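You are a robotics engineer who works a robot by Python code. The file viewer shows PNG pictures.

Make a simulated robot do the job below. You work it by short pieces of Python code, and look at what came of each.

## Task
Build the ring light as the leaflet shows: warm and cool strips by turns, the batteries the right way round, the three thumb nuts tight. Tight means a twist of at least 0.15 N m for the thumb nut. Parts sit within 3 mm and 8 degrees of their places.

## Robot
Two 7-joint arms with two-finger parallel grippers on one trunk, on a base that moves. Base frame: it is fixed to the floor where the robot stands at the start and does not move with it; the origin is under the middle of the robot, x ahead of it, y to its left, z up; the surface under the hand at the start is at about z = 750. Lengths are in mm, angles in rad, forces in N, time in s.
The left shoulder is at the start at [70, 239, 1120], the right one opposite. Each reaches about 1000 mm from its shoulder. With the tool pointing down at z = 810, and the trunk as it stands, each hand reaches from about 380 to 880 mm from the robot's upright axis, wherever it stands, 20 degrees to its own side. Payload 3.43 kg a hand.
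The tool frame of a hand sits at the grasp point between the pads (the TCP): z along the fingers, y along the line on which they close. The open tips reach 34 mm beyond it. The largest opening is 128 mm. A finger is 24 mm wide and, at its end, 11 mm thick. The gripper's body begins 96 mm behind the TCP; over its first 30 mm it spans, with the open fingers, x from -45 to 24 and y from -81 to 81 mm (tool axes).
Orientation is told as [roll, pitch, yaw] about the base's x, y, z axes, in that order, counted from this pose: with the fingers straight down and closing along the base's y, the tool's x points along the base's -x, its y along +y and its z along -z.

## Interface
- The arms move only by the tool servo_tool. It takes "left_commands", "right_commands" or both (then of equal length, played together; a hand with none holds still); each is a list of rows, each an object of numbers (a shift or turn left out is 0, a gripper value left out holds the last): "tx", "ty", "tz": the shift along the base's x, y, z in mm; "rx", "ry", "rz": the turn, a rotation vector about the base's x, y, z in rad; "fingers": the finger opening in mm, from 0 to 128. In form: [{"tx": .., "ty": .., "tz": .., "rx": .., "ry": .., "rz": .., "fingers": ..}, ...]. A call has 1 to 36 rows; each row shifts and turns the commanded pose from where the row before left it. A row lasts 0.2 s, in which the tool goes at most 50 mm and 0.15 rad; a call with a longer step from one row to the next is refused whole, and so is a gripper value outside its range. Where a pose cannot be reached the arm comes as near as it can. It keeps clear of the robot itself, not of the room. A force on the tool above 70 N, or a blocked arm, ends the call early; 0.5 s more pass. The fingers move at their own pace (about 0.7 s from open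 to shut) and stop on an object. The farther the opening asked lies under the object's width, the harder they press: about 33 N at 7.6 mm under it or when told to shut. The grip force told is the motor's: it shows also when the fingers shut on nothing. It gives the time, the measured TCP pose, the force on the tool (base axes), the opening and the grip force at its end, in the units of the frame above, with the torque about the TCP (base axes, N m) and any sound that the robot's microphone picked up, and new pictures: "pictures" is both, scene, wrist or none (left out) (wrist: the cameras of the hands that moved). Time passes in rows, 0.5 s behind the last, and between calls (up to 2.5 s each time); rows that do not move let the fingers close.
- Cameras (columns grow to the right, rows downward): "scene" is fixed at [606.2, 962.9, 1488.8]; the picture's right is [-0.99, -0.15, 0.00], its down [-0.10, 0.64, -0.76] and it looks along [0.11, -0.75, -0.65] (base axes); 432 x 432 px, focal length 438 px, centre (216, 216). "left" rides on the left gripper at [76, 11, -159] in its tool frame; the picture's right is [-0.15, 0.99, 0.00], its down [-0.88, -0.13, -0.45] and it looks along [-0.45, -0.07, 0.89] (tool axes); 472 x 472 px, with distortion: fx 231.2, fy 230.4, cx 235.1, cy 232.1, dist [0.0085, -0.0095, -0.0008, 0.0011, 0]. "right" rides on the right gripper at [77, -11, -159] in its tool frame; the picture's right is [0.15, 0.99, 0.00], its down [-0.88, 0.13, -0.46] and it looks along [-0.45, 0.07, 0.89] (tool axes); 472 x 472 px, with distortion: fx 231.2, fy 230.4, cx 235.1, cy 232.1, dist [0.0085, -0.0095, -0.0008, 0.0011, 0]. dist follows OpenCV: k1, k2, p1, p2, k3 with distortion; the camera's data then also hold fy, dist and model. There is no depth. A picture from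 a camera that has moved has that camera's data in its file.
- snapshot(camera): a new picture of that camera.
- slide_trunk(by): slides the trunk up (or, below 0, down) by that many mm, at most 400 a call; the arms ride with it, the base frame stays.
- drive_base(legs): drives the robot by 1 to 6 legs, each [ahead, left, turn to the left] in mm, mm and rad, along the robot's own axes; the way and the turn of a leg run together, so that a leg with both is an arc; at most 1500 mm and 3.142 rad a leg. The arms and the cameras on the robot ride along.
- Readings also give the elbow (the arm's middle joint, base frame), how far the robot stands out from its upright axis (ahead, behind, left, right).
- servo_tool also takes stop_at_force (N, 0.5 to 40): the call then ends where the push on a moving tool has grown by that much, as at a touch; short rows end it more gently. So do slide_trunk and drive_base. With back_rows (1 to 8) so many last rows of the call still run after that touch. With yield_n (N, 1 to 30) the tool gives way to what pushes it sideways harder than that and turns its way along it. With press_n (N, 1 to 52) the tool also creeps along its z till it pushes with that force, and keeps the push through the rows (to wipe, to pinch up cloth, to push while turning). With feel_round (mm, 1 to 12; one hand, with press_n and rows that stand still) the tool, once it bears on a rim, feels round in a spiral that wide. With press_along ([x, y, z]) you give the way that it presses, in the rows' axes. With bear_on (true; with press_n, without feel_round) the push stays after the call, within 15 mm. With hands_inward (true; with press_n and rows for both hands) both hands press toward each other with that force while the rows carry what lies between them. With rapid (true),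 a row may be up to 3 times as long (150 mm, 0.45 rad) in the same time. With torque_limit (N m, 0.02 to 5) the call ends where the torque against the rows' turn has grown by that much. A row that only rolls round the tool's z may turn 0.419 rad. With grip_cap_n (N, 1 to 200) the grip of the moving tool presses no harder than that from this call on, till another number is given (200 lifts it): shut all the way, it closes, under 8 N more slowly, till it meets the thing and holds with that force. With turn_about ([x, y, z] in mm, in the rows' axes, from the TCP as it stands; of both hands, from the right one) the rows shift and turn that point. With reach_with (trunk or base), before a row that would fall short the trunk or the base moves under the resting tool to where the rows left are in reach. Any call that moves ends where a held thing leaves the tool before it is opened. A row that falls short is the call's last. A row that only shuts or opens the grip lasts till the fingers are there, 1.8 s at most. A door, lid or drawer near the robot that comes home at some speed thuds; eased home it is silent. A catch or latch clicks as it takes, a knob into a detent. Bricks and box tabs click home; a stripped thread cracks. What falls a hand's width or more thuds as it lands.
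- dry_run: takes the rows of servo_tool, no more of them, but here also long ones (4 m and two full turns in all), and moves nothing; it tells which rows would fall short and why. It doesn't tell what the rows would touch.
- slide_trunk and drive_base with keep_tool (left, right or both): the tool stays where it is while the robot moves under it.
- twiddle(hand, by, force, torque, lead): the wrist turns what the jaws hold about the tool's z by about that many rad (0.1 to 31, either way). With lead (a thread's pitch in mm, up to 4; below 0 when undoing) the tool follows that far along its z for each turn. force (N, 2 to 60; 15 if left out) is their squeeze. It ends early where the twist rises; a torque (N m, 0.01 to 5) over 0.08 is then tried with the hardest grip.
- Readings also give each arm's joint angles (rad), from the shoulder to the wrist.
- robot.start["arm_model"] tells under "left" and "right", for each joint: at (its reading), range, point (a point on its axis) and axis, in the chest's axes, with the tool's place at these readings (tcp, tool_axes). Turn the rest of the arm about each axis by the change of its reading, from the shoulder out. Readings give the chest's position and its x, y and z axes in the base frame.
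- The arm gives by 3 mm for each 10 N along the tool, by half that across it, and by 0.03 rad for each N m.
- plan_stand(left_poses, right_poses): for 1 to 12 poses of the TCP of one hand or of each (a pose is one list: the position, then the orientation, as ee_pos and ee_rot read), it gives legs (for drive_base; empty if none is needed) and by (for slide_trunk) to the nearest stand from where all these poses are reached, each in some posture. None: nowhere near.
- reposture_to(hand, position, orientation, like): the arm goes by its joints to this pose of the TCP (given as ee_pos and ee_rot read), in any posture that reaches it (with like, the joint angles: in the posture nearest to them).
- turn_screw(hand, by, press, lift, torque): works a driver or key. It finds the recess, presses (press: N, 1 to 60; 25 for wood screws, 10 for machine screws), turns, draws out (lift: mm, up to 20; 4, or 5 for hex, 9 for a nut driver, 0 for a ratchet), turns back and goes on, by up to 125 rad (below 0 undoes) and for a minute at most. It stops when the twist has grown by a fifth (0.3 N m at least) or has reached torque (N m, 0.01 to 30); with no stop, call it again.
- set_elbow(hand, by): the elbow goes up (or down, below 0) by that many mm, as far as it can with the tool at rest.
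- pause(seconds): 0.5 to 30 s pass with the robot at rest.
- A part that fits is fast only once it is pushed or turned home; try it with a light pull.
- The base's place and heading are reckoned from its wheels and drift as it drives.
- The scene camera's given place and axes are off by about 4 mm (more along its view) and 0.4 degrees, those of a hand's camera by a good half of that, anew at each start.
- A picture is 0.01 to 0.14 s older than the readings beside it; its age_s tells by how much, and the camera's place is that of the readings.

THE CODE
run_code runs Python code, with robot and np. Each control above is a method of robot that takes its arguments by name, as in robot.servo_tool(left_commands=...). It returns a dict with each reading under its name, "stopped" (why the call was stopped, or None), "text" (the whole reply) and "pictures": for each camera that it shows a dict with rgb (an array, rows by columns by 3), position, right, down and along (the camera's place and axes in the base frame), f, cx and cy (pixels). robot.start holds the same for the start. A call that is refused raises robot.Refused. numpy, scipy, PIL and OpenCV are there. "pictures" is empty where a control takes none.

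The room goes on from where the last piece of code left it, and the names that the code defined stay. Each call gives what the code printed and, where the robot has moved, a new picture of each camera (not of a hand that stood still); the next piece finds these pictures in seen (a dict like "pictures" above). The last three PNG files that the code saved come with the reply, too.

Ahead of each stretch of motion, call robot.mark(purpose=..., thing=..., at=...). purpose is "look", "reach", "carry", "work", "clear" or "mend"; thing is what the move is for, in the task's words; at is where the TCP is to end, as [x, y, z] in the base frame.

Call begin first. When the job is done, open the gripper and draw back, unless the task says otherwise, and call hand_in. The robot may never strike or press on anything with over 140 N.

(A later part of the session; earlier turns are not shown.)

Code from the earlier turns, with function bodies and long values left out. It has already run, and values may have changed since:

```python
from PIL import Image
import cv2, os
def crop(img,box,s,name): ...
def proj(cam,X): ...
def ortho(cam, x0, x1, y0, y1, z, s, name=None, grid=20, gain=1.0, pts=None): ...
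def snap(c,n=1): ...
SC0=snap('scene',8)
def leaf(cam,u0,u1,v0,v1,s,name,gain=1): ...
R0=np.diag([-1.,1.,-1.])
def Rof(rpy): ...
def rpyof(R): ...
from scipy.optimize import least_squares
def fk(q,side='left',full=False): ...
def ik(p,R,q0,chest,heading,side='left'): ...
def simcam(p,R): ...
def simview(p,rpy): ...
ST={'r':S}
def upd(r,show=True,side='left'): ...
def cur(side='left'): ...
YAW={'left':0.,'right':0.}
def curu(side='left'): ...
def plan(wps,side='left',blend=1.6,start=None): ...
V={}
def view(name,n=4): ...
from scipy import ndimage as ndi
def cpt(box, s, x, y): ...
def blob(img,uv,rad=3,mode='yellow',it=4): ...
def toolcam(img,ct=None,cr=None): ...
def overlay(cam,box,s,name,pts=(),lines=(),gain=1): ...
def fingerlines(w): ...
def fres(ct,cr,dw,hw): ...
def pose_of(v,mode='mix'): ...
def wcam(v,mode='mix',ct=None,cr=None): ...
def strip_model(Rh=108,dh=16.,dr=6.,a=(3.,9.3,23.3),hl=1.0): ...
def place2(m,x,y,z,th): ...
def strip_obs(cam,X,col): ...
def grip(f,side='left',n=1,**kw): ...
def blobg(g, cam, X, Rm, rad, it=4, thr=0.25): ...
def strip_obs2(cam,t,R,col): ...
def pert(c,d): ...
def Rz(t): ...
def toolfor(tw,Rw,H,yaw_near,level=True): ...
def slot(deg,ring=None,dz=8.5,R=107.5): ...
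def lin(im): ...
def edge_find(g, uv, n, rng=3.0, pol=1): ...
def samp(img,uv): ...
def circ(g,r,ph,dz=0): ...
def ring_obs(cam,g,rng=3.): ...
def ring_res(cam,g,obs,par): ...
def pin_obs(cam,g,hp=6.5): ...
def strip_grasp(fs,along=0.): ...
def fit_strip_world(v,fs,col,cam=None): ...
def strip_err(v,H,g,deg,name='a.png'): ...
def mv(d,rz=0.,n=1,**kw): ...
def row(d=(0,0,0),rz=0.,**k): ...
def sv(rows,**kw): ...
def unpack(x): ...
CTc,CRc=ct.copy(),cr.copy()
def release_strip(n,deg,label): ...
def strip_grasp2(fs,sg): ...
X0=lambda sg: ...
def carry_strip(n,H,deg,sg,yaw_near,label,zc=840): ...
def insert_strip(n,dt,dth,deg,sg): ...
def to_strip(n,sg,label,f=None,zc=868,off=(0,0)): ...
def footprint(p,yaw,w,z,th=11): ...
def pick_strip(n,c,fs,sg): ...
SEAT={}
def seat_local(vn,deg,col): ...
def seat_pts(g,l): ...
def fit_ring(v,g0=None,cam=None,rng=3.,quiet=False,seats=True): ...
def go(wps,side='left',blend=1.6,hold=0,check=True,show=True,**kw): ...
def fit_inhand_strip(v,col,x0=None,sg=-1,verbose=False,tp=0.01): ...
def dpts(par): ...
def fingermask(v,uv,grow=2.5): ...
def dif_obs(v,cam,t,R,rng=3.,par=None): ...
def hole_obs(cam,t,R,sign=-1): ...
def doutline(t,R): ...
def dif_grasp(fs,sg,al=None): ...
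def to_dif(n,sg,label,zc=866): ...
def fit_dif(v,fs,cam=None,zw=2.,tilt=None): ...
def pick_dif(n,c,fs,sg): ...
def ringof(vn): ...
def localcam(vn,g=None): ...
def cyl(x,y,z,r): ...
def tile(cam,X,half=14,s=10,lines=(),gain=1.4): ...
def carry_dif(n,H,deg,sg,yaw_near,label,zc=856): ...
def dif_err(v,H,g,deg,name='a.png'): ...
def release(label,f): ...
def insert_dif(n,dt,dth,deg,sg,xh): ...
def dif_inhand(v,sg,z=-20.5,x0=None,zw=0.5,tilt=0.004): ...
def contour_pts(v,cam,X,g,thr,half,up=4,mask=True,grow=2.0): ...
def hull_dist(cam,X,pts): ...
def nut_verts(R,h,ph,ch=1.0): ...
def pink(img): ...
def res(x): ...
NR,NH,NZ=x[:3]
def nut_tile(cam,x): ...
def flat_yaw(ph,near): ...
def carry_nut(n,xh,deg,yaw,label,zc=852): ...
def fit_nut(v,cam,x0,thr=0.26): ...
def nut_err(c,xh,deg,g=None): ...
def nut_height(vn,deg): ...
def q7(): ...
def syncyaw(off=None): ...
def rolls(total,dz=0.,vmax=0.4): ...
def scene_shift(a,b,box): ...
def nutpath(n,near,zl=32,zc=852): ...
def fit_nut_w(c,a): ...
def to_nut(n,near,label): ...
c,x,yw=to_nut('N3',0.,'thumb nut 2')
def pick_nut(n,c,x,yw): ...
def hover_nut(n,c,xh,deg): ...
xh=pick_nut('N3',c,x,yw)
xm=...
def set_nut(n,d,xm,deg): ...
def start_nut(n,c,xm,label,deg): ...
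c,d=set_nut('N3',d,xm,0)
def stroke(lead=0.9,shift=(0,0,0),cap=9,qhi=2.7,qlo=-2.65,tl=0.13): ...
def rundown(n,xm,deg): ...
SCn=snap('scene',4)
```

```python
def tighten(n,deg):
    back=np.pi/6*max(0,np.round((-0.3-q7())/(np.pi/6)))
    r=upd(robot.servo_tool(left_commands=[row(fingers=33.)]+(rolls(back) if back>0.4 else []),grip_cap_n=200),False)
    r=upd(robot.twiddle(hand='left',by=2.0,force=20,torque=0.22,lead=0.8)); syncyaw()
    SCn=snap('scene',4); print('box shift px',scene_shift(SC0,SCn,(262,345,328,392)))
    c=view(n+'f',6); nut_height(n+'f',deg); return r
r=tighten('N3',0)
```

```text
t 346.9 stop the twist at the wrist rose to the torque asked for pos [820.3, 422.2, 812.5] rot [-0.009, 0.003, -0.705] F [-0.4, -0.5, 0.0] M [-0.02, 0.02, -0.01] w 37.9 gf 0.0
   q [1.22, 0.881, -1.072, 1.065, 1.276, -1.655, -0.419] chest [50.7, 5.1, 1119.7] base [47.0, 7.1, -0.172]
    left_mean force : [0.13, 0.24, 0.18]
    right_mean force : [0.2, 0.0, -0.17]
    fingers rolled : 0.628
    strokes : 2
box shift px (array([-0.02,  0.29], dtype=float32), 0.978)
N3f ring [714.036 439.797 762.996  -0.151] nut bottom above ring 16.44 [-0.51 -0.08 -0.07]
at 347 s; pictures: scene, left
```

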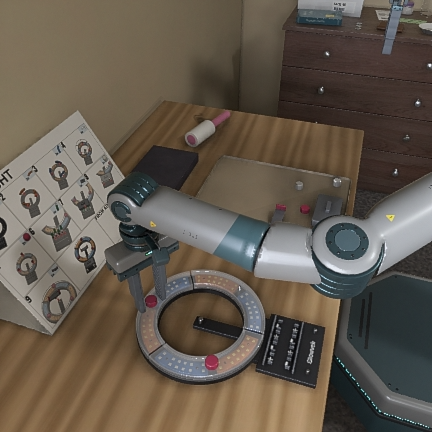

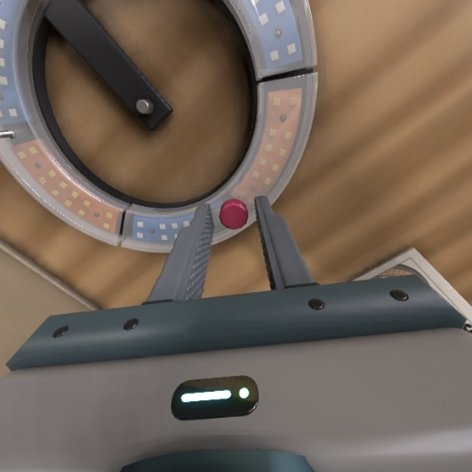

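```python
YAW['left']=-0.7
c,x,yw=to_nut('N2',-0.06,'thumb nut 3')
xh=pick_nut('N2',c,x,yw)
if 22.5<ST['r']['left_grip_width']<25.5:
    c=carry_nut('N2',xh,240,-0.4,'thumb nut 3')
    if c is not None: xm,d=hover_nut('N2',c,xh,240)
```

```text
t 351.3 stop None pos [510.7, 40.8, 814.4] rot [0.001, 0.002, -0.065] F [0.0, -0.2, 0.0] M [0.05, 0.0, 0.01] w 34.9 gf 0.1
   q [1.255, 0.585, -1.403, 2.231, 1.354, -1.723, 1.714] chest [50.2, 4.5, 1118.5] base [47.1, 7.1, -0.172]
    left joints allow a turn about the tool's z of : [4.712, -1.222]
   rows 17 err [ 0.67 -0.08  0.4 ] [ 0.001   0.002  -0.0067]
[547.8, 374.3, 1007.4]
nut [509.372  41.096 755.451   0.203] 101 bias -0.3 0.38
descend [ -1.07   0.21 -23.41] 0.0073
t 354.6 stop None pos [509.4, 41.1, 790.0] rot [0.004, -0.007, -0.055] F [0.3, 0.3, 1.0] M [0.0, -0.02, 0.01] w 24.2 gf 10.0
   q [1.216, 0.588, -1.429, 2.224, 1.292, -1.703, 1.712] chest [50.1, 4.5, 1118.5] base [47.1, 7.1, -0.172]
    left_mean force : [0.19, 0.09, 0.19]
    right_mean force : [-0.09, -0.02, 0.02]
    left joints allow a turn about the tool's z of : [4.712, -1.396]
nut [ -0.677   0.138 -34.974   0.262] 63 bias -0.67 0.13
[647.97565884 354.95842979 823.974152  ]
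t 358.4 stop None pos [645.7, 355.3, 831.9] rot [-0.004, 0.005, -0.395] F [0.5, 0.9, -0.6] M [0.0, 0.0, 0.01] w 24.2 gf 10.2
   q [1.229, 1.206, -1.283, 1.881, 1.45, -1.578, 0.435] chest [50.0, 5.8, 1124.3] base [47.1, 7.1, -0.172]
    left joints allow a turn about the tool's z of : [3.316, -2.443]
   rows 16 err [-2.28  0.34  2.43] [-0.004  0.005  0.005]
nut [ -0.911   0.103 -34.974   0.262] 62 bias -0.6 0.12
ring [713.389 439.039 763.131  -0.156] [1, 0] 0 [4, 4, 7, 10, 12] 0.163
nut->stud [ 0.25 -1.13 -7.56] [ 0.32 -1.18 -7.78]
at 358 s; pictures: scene, left, b.png, a.png
```

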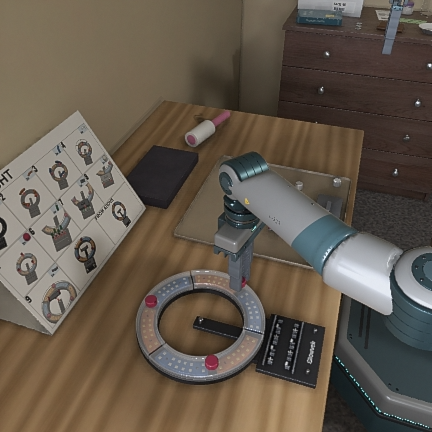

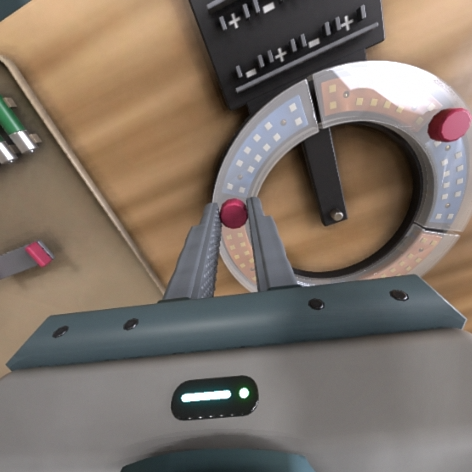

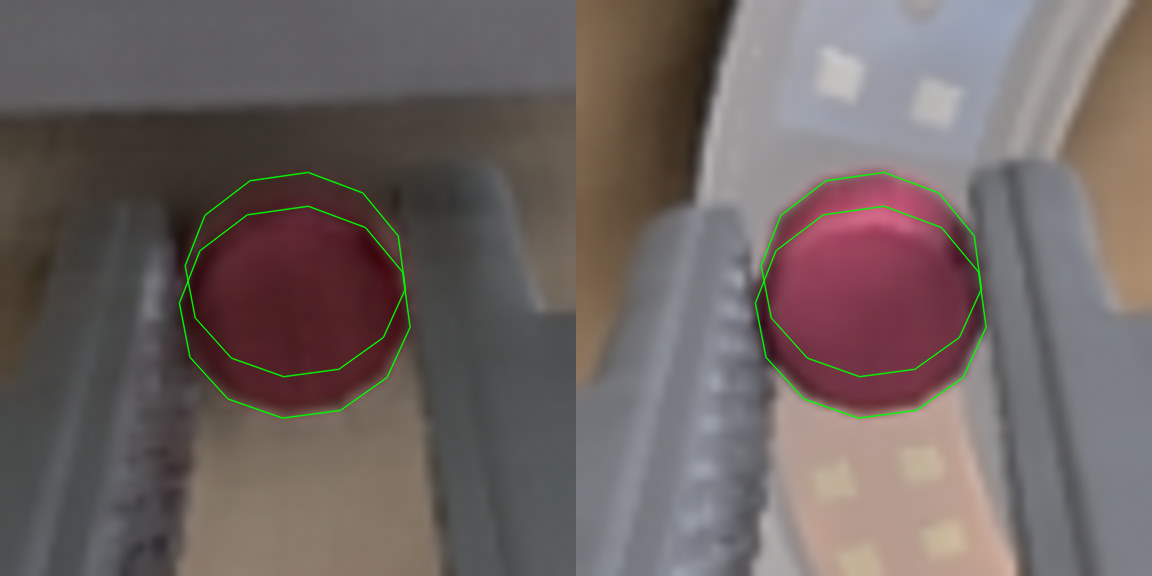

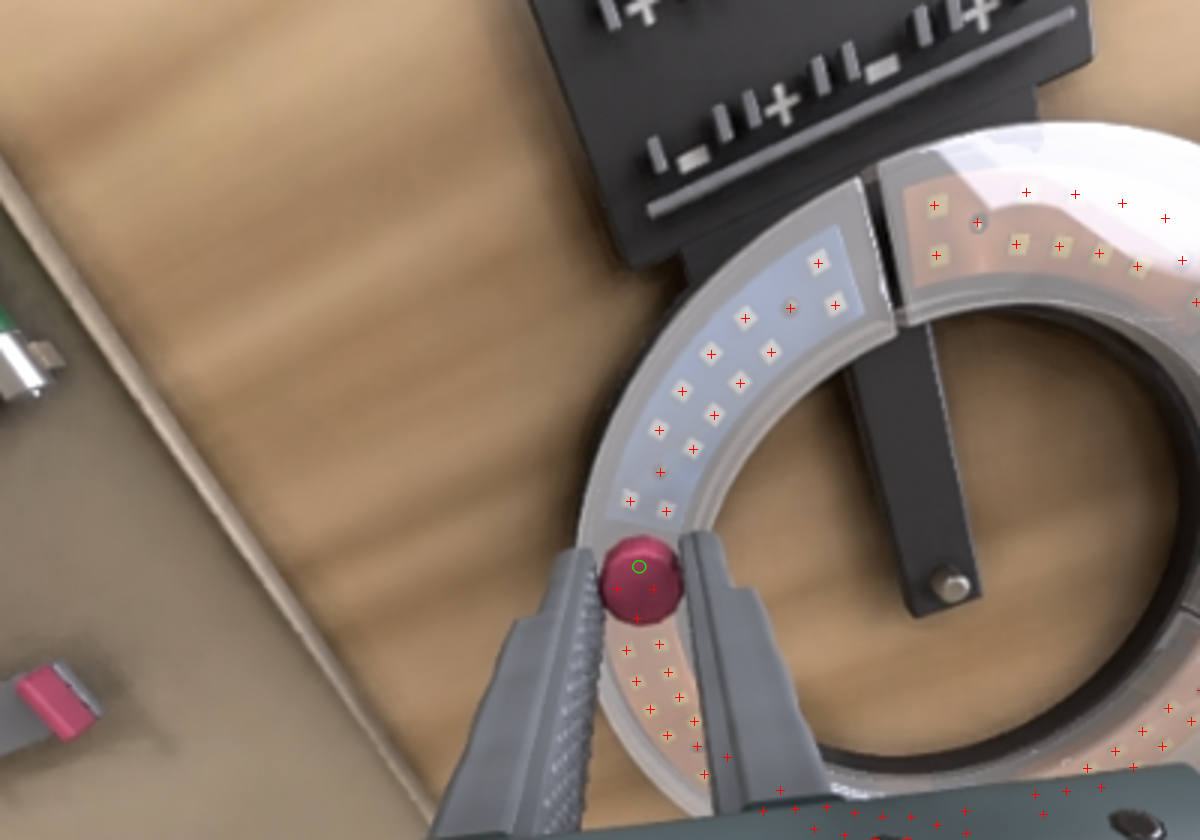

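```python
c,d=set_nut('N2',d,xm,240)
if d[2]>4.2:
    start_nut('N2',c,xm,'thumb nut 3',240)
    if not ST['r']['stopped']: rundown('N2',xm,240)
SCn=snap('scene',4); print('box shift px',scene_shift(SC0,SCn,(262,345,328,392)))
```

```text
t 360.6 stop stopped in row 8 (left hand): the force on the tool changed by as much as was asked; the commanded pose now lies on the row's line, as far along as the tool got pos [648.7, 354.7, 826.1] rot [-0.004, 0.005, -0.395] F [-0.5, -0.7, 0.5] M [0.0, 0.03, -0.01] w 24.2 gf 9.2
   q [1.218, 1.199, -1.286, 1.88, 1.442, -1.569, 0.438] chest [50.0, 5.8, 1124.2] base [47.1, 7.1, -0.172]
    left joints allow a turn about the tool's z of : [3.316, -2.443]
    stopped in row 8 (left hand) : the force on the tool changed by as much as was asked; the commanded pose now lies on the row's line, as far along as the tool got
ring [715.122 439.71  763.464  -0.155] [1, 0] 0 [2, 3, 7, 8, 12] 0.175
nut->stud [-0.32  1.6  -1.38] [-0.2   1.52 -1.76]
box shift px (array([-0.06,  0.29], dtype=float32), 0.975)
at 361 s; pictures: scene, left
```

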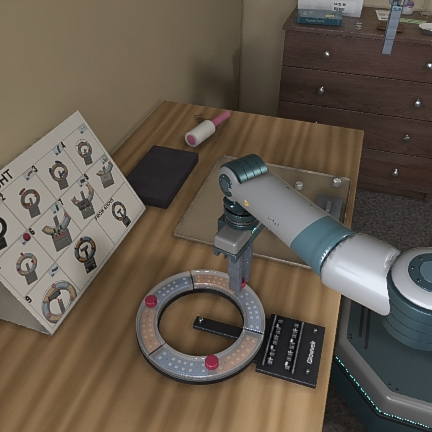

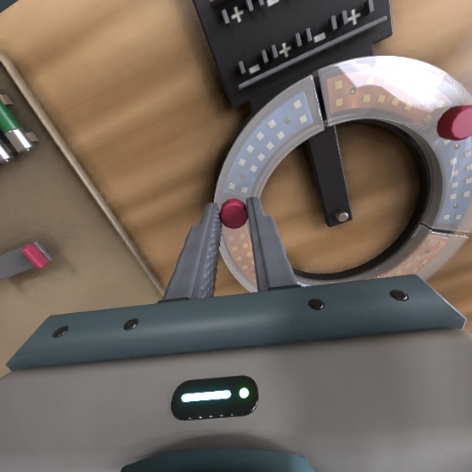

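```python
r=sv([row([-0.15,0.9,0]),row([0,0.4,-0.7])]+[row([0,0,-1.0])]*9,stop_at_force=4)
c=view('N2i',6); d=nut_err(c,xm,240)
if d[2]>4.2:
    start_nut('N2',c,xm,'thumb nut 3',240)
    if not ST['r']['stopped']: rundown('N2',xm,240)
SCn=snap('scene',4); print('box shift px',scene_shift(SC0,SCn,(262,345,328,392)))
```

```text
t 362.2 stop stopped in row 6 (left hand): the force on the tool changed by as much as was asked; the commanded pose now lies on the row's line, as far along as the tool got pos [649.0, 355.2, 826.1] rot [-0.004, 0.005, -0.395] F [0.1, 0.0, 0.3] M [-0.02, -0.01, 0.01] w 24.2 gf 10.1
   q [1.216, 1.199, -1.285, 1.878, 1.44, -1.569, 0.436] chest [50.0, 5.8, 1124.3] base [47.1, 7.1, -0.172]
    left joints allow a turn about the tool's z of : [3.316, -2.443]
    stopped in row 6 (left hand) : the force on the tool changed by as much as was asked; the commanded pose now lies on the row's line, as far along as the tool got
ring [714.999 439.633 763.721  -0.156] [0, 0] 0 [4, 4, 7, 9, 12] 0.168
nut->stud [-0.64  1.05 -1.39] [-0.47  0.94 -1.9 ]
box shift px (array([-0.05,  0.32], dtype=float32), 0.977)
at 362 s; pictures: scene
```

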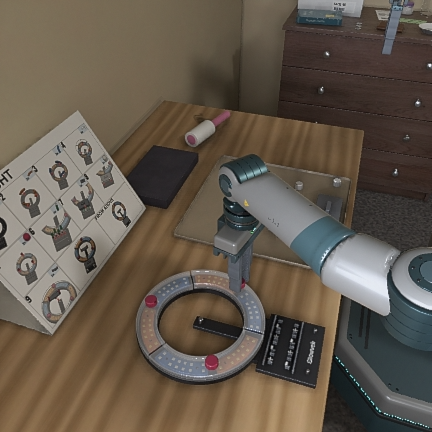

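```python
r=sv([row([-0.5,1.2,0.3]),row()],grip_cap_n=18)
c=view('N2j',4); d=nut_err(c,xm,240)
r=upd(robot.servo_tool(left_commands=[row()]*3,press_n=5,feel_round=3)); print(r['text'][-400:])
c=view('N2i',6); d=nut_err(c,xm,240)
cam=toolcam(c['rgb'],R0@CTc,R0@CRc); Image.fromarray(nut_tile(cam,xm)).save('b.png')
```

```text
t 362.7 stop None pos [648.5, 355.9, 826.2] rot [-0.004, 0.007, -0.395] F [0.1, 0.1, 0.4] M [0.0, -0.05, -0.02] w 24.1 gf 16.0
   q [1.215, 1.203, -1.283, 1.878, 1.442, -1.569, 0.433] chest [50.0, 5.8, 1124.3] base [47.1, 7.1, -0.172]
    left joints allow a turn about the tool's z of : [3.316, -2.443]
ring [714.567 439.925 763.937  -0.156] [1, 0] 0 [3, 3, 7, 10, 12] 0.164
nut->stud [-0.05 -0.5  -1.54] [ 0.15 -0.64 -2.16]
t 380.6 stop None pos [645.6, 356.2, 818.6] rot [0.005, 0.017, -0.422] F [-0.3, 4.9, 4.2] M [0.27, 0.02, -0.05] w 24.1 gf 15.5
   q [1.182, 1.194, -1.26, 1.88, 1.421, -1.58, 0.415] chest [49.7, 6.0, 1124.3] base [47.1, 7.1, -0.172]
    left_mean force : [-0.25, 0.62, 4.23]
    right_mean force : [-0.01, -0.01, 0.08]
    left joints allow a turn about the tool's z of : [3.316, -2.618]
    the left tool went since the first touch : [-1.4, -0.4, -1.1]
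.5, -668.0, 1186.9]
left joints allow a turn about the tool's z of: [3.316, -2.618]
the left tool went since the first touch: [-1.4, -0.4, -1.1]
trunk travel left (down, up): [-605.0, 335.0]
robot x, y, heading: [47.1, 7.1, -0.172]
stands out: [589.0, 299.0, 705.0, 722.0]
chest position: [49.7, 6.0, 1124.3]
chest axes: [[0.9853, -0.1711, -0.0024], [0.1711, 0.9853, -0.0002], [0.0024, -0.0002, 1.0]]
ring [713.157 439.543 763.668  -0.161] [0, 0] 0 [2, 3, 7, 6, 11] 0.182
nut->stud [ 0.41 -0.52  6.24] [ 0.57 -0.62  5.75]
at 381 s; pictures: scene, left, b.png
```

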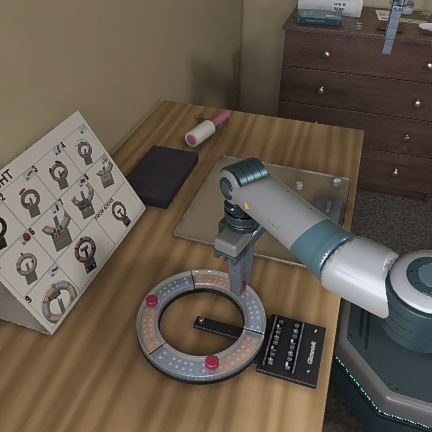

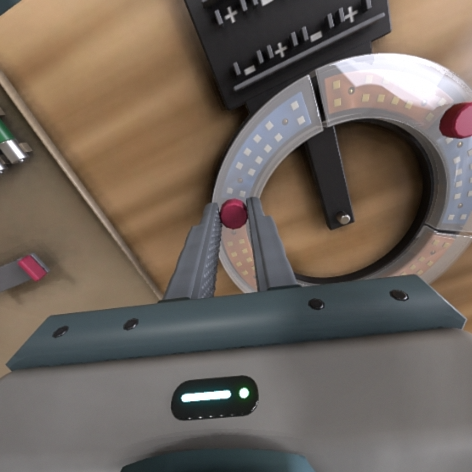

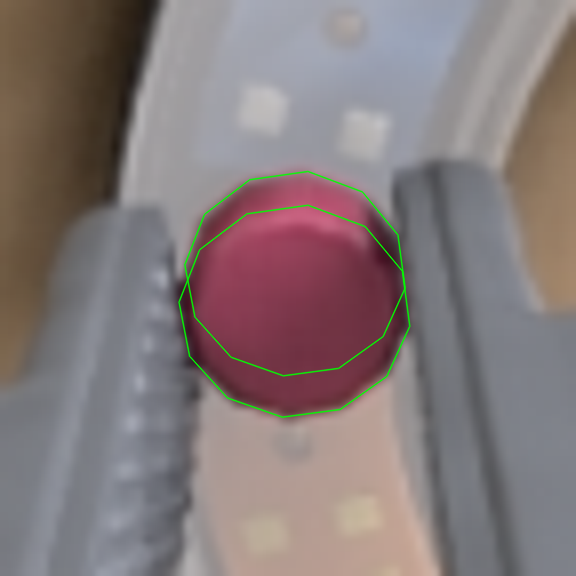

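```python
SCn=snap('scene',4); print('box shift px',scene_shift(SC0,SCn,(262,345,328,392)))
r=upd(robot.servo_tool(left_commands=[dict(tx=-0.2,ty=0.7,tz=0.3,ry=-0.011,rx=-0.002),row(),row()],grip_cap_n=12))
c=view('N2i',4); d=nut_err(c,xm,240)
start_nut('N2',c,xm,'thumb nut 3',240)
if not ST['r']['stopped']: rundown('N2',xm,240)
SCn=snap('scene',4); print('box shift px',scene_shift(SC0,SCn,(262,345,328,392)))
```

```text
box shift px (array([0.35, 0.59], dtype=float32), 0.967)
t 381.2 stop None pos [645.4, 356.2, 818.6] rot [0.008, 0.008, -0.42] F [-0.7, 4.5, 3.4] M [0.12, 0.03, -0.04] w 24.2 gf 13.2
   q [1.178, 1.197, -1.258, 1.887, 1.415, -1.571, 0.419] chest [49.5, 6.0, 1124.3] base [47.1, 7.1, -0.172]
    left_mean force : [-0.33, 4.07, 3.54]
    right_mean force : [0.02, 0.7, 0.04]
    left joints allow a turn about the tool's z of : [3.316, -2.618]
ring [713.685 440.057 763.55   -0.16 ] [0, 0] 0 [2, 4, 7, 6, 11] 0.165
nut->stud [ 0.35 -0.54  6.23] [ 0.49 -0.64  5.8 ]
t 384.4 stop None pos [644.9, 356.8, 817.1] rot [-0.005, 0.001, 2.798] F [1.3, 3.4, 4.2] M [0.08, -0.1, 0.03] w 24.2 gf 13.4
   q [1.182, 1.206, -1.265, 1.894, 1.415, -1.557, -2.648] chest [49.7, 6.0, 1124.3] base [47.1, 7.1, -0.172]
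    left joints allow a turn about the tool's z of : [0.349, -5.585]
N2i ring [713.685 440.057 763.55   -0.16 ] nut bottom above ring 19.18 [-0.5   0.01  0.01]
N2t ring [713.352 438.946 763.641  -0.161] nut bottom above ring 19.95 [-0.92 -0.01 -0.01]
t 393.1 w 24.2 24.2 q [1.162, 1.201, -1.251, 1.885, 1.412, -1.557, -2.644] pos [646.1, 355.8, 816.8] F [-0.1, 0.2, 2.3] M [0.07, -0.1, 0.0] None
t 402.1 w 23.8 23.8 q [1.147, 1.199, -1.229, 1.888, 1.407, -1.564, -2.644] pos [645.2, 355.5, 815.3] F [0.1, 2.9, 2.9] M [0.08, 0.0, 0.03] None
t 410.9 w 24.5 24.5 q [1.189, 1.206, -1.276, 1.892, 1.417, -1.55, -2.642] pos [646.0, 356.0, 814.0] F [3.1, 2.6, 3.7] M [0.01, -0.02, 0.02] None
t 420.9 w 24.5 24.2 q [1.171, 1.201, -1.257, 1.887, 1.414, -1.557, -2.642] pos [645.5, 355.6, 813.5] F [0.4, 2.9, 2.6] M [-0.04, 0.06, 0.06] None
t 428.3 w 23.9 24.1 q [1.052, 1.185, -1.098, 1.89, 1.388, -1.618, 1.71] pos [644.6, 355.1, 811.9] F [-0.7, 0.8, 0.2] M [-0.01, 0.04, -0.1] stopped in row 5 (left hand): the torque grew by the amount asked; the commanded pose is now the measured one
N2s ring [712.804 439.548 761.201  -0.145] nut bottom above ring 15.32 [-0.27 -0.05  0.06]
[643.33817794 355.34417534 812.84114385] 4
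box shift px (array([0.42, 0.65], dtype=float32), 0.964)
at 428 s; pictures: scene, left, b.png
```

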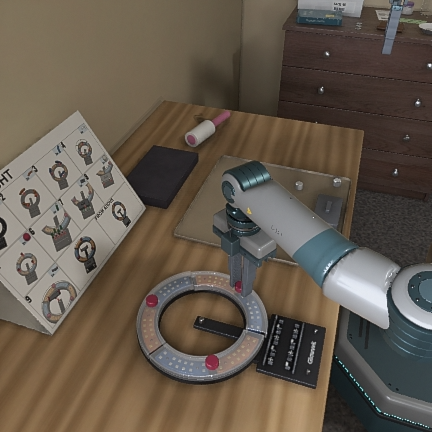

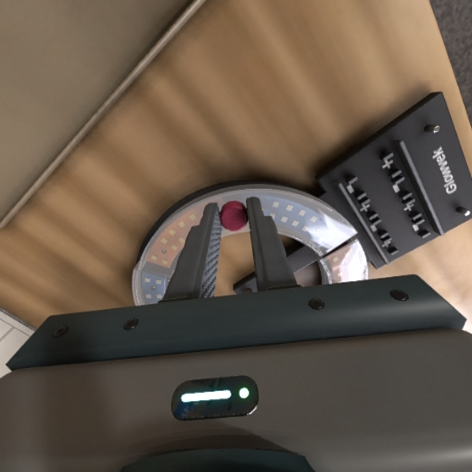

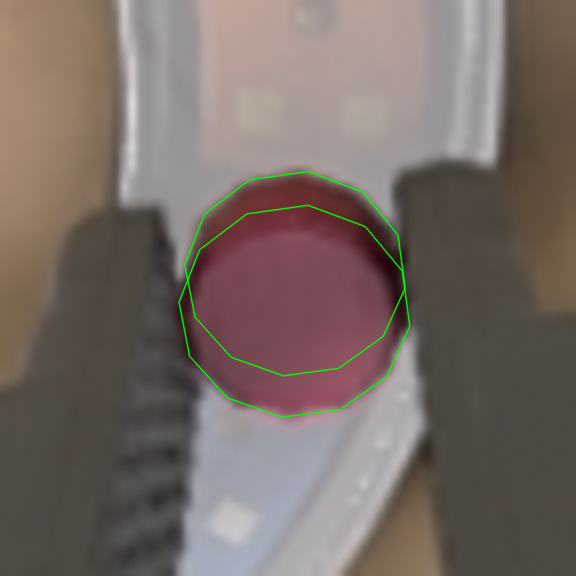

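```python
r=tighten('N2',240)
RING=np.array([713.3,439.5,762.8,-0.160])
ims=[ortho(wcam(V[n]),435,520,115,245,768,5,None,10,gain=1.3) for n in ['N1h','C2h','N3h','N2h']]
Image.fromarray(np.vstack([np.hstack(ims[:2]),np.hstack(ims[2:])])).save('a.png')
ims=[ortho(localcam(n,fit_ring(V[n],quiet=True)),-245,-125,-70,70,10,4.6,None,10,gain=1.8) for n in ['C3p','N2f','N1v','w1h']]
Image.fromarray(np.vstack([np.hstack(ims[:2]),np.hstack(ims[2:])])).save('b.png')
```

```text
t 441.8 stop the twist at the wrist rose to the torque asked for pos [644.7, 355.9, 813.5] rot [0.002, 0.004, 0.766] F [-0.3, 0.2, 0.4] M [-0.02, -0.01, 0.02] w 37.3 gf 0.0
   q [1.023, 1.178, -1.056, 1.887, 1.382, -1.635, 1.588] chest [50.7, 5.2, 1120.8] base [47.1, 7.1, -0.172]
    left_mean force : [0.16, -0.08, 0.15]
    right_mean force : [0.18, -0.15, 0.03]
    fingers rolled : 0.628
    strokes : 2
box shift px (array([0.41, 0.66], dtype=float32), 0.964)
N2f ring [713.467 439.013 763.172  -0.163] nut bottom above ring 17.15 [-0.67 -0.01  0.02]
at 442 s; pictures: scene, left, a.png, b.png
```

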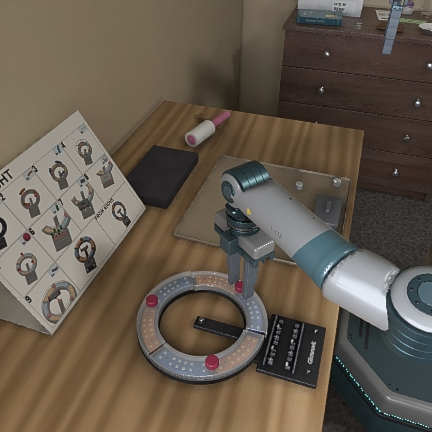

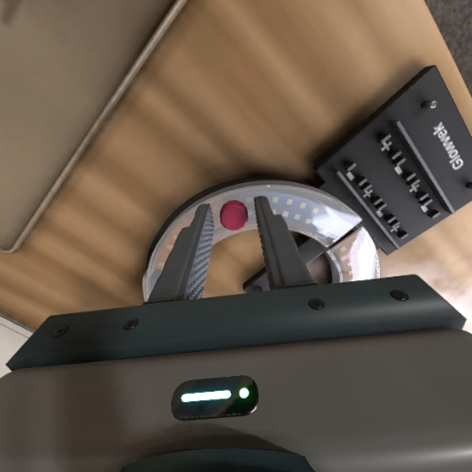

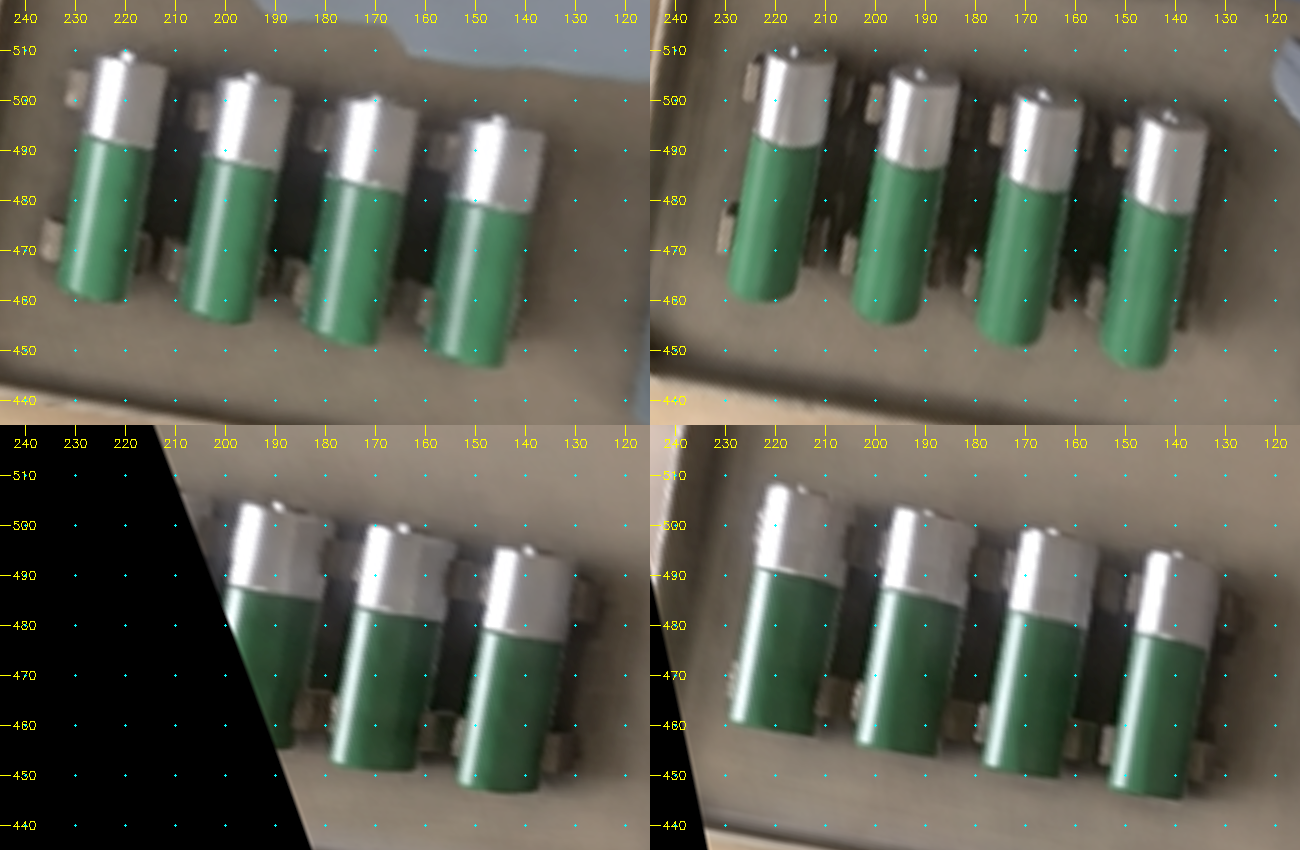

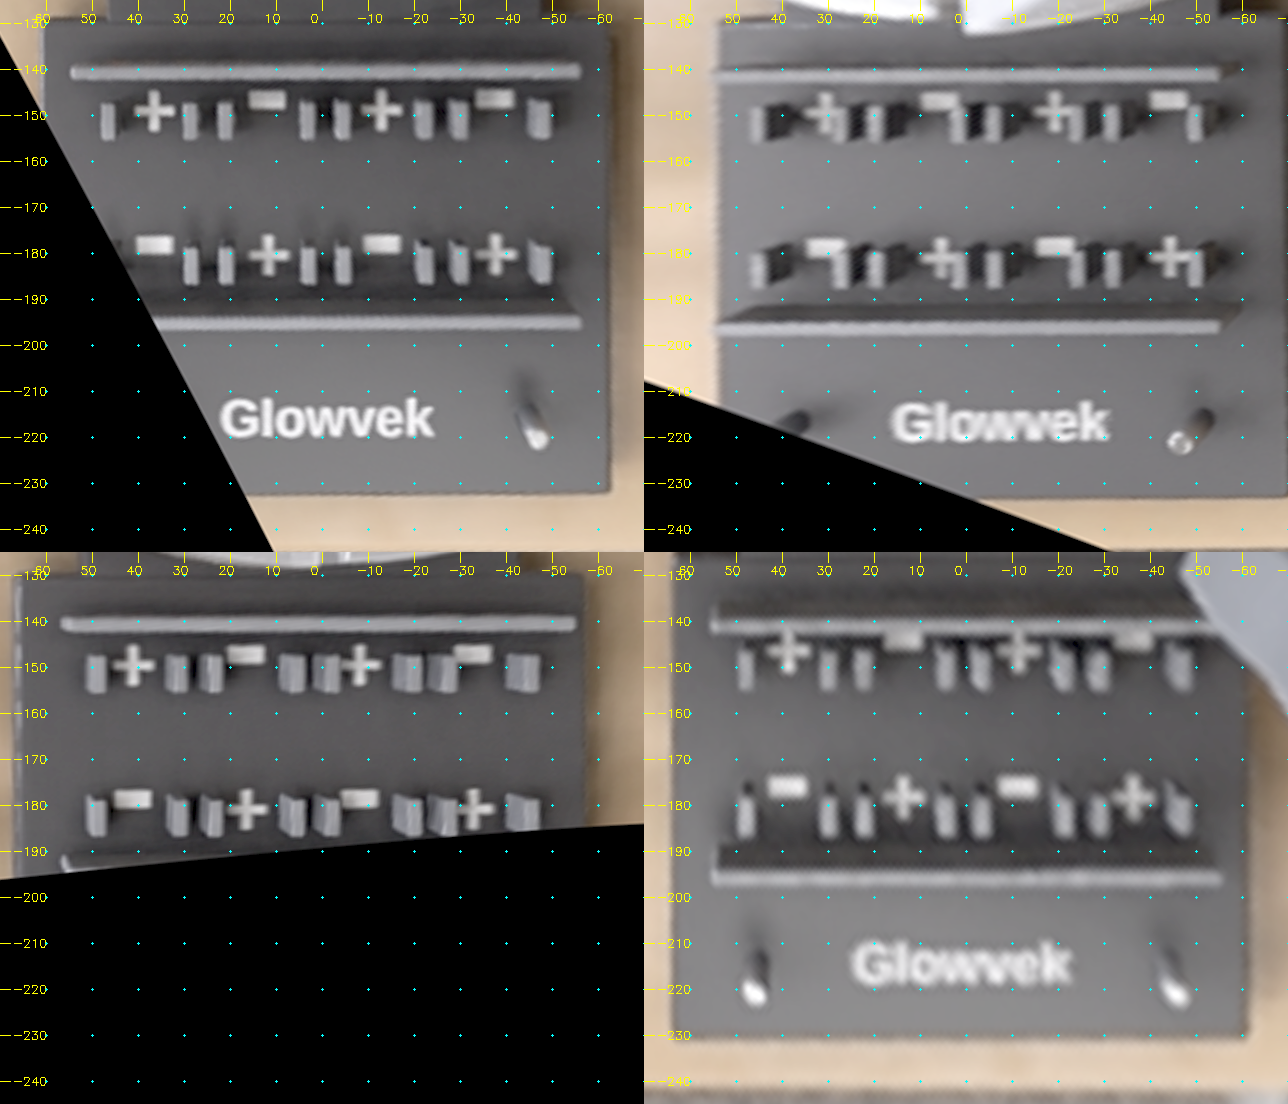

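```python
bviews=['C3p','C3r','N2f','N2s','N1v','N1u','w1h','ring0','N1p','N1f','D1p','m1','N2p','C2p']
LC={n:localcam(n,fit_ring(V[n],quiet=True,seats=(n not in('w1h','ring0','m1')))) for n in bviews}
def gray(v): return np.asarray(v['rgb'],float).mean(-1)
def patch(g,cam,X,hx,hy,st=0.4,R=np.eye(3)):
    A,B=np.meshgrid(np.arange(-hx,hx+1e-6,st),np.arange(-hy,hy+1e-6,st),indexing='ij')
    uv=proj(cam,X+A[...,None]*R[:,0]+B[...,None]*R[:,1]); return ndi.map_coordinates(g,[uv[...,1],uv[...,0]],order=1,mode='nearest').astype(np.float32),uv
def synth(kind,hx,hy,st=0.4):
    A,B=np.meshgrid(np.arange(-hx,hx+1e-6,st),np.arange(-hy,hy+1e-6,st),indexing='ij')
    if kind=='+': m=((abs(A)<4.4)&(abs(B)<1.1))|((abs(B)<4.4)&(abs(A)<1.1))
    if kind=='-': m=(abs(A)<2.0)&(abs(B)<4.1)
    if kind=='wall': m=(abs(A)<1.4)
    if kind=='endL': m=(abs(A)<1.4)&(B<0)
    if kind=='endR': m=(abs(A)<1.4)&(B>0)
    return ndi.gaussian_filter(m.astype(np.float32),0.6/st)
def match(v,g,cam,X,T,hx,hy,sx=3.2,sy=3.2,R=np.eye(3),st=0.4):
    Pp,uv=patch(g,cam,X,hx+sx,hy+sy,st,R)
    q=uv[[int(sx/st),-1-int(sx/st)]][:,[int(sy/st),-1-int(sy/st)]].reshape(-1,2)
    if not fingermask(v,np.vstack([q,proj(cam,X)[None]]),1).all() or (X-cam['position'])@cam['along']<60: return None
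    C=cv2.matchTemplate(Pp,T,cv2.TM_CCOEFF_NORMED); i,j=np.unravel_index(C.argmax(),C.shape)
    def sub(a,k):
        if len(a)<3: return 0
        if k==0 or k==len(a)-1: return None
        return 0.5*(a[k-1]-a[k+1])/(a[k-1]-2*a[k]+a[k+1]-1e-9)
    di,dj=sub(C[:,j],i),sub(C[i],j)
    if di is None or dj is None: return None
    return proj(cam,X+((i+di)*st-sx)*R[:,0]+((j+dj)*st-sy)*R[:,1]),C[i,j]
LM={}
for y,far in ((37.5,'+'),(12.5,'-'),(-12.5,'+'),(-37.5,'-')):
    LM['f%g'%y]=(np.array([-152.5 if far=='+' else -150.3,y,0.5]),synth(far,5.2,5.2),5.2,5.2)
    near='-' if far=='+' else '+'
    LM['n%g'%y]=(np.array([-184 if near=='+' else -181.5,y,0.5]),synth(near,5.2,5.2),5.2,5.2)
for x in (-140.7,-195.7):
    LM['wl%g'%x]=(np.array([x,55,10.]),synth('endL',3.2,3.2),3.2,3.2); LM['wr%g'%x]=(np.array([x,-55,10.]),synth('endR',3.2,3.2),3.2,3.2)
gC=gray(V['C3p'])
for y in (-15,0,15):
    X=np.array([-221.,y,0.5]); LM['t%g'%y]=(X,patch(gC,LC['C3p'],X,6,8)[0],6,8)
BO={}
for n in bviews:
    g=gray(V[n])
    for k,(X,T,hx,hy) in LM.items():
        m=match(V[n],g,LC[n],X,T,hx,hy)
        if m and m[1]>0.8: BO[n,k]=m[0]
ks=[k for k in LM if sum((n,k) in BO for n in bviews)>=2]
def res(x):
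    X=x[:3*len(ks)].reshape(-1,3); D=x[3*len(ks):].reshape(-1,6); cams={n:pert(LC[n],d) for n,d in zip(bviews,D)}
    return np.r_[np.concatenate([proj(cams[n],X[ks.index(k)])-uv for (n,k),uv in BO.items() if k in ks]),(D*0.2/np.r_[[0.7]*3,[0.002]*3]).ravel()]
s=least_squares(res,np.r_[np.concatenate([LM[k][0] for k in ks]),np.zeros(6*len(bviews))],loss='soft_l1',f_scale=0.2)
for k,X in zip(ks,s.x[:3*len(ks)].reshape(-1,3)): print(k,np.round(X,2),sum((n,k) in BO for n in bviews))
print(np.median(np.abs(s.fun)),{n:sum((n,k) in BO for k in ks) for n in bviews})
BX=dict(zip(ks,s.x[:3*len(ks)].reshape(-1,3))); LC2={n:pert(LC[n],d) for n,d in zip(bviews,s.x[3*len(ks):].reshape(-1,6))}
crop(255*(V['C3p']['rgb']/255)**0.55,(50,0,270,190),5.5,'a.png'); crop(255*(V['N2f']['rgb']/255)**0.55,(310,55,472,260),6,'b.png'); crop(255*(V['N1h']['rgb']/255)**0.8,(105,120,215,255),8,'c.png')
```

```text
f37.5 [-150.54   39.      0.18] 10
n37.5 [-180.86   38.95   -0.14] 8
f12.5 [-148.16   13.08    0.25] 8
n12.5 [-183.59   12.98   -0.46] 6
f-12.5 [-150.58  -13.     -0.19] 9
n-12.5 [-180.89  -13.05   -0.16] 8
f-37.5 [-148.11  -38.98   -0.14] 7
n-37.5 [-183.5   -39.02   -0.19] 7
wl-140.7 [-140.97   56.12    8.23] 9
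wr-140.7 [-140.79  -55.05   10.07] 9
wl-195.7 [-195.67   55.73    9.72] 3
wr-195.7 [-195.2   -55.12   10.65] 5
t-15 [-221.59  -13.96   -0.29] 6
t0 [-221.6     1.13   -0.35] 6
t15 [-221.55   16.19   -0.36] 5
0.04884887545419751 {'C3p': 12, 'C3r': 11, 'N2f': 10, 'N2s': 10, 'N1v': 9, 'N1u': 7, 'w1h': 11, 'ring0': 8, 'N1p': 5, 'N1f': 6, 'D1p': 5, 'm1': 5, 'N2p': 7, 'C2p': 0}
at 442 s; pictures: a.png, b.png, c.png
```

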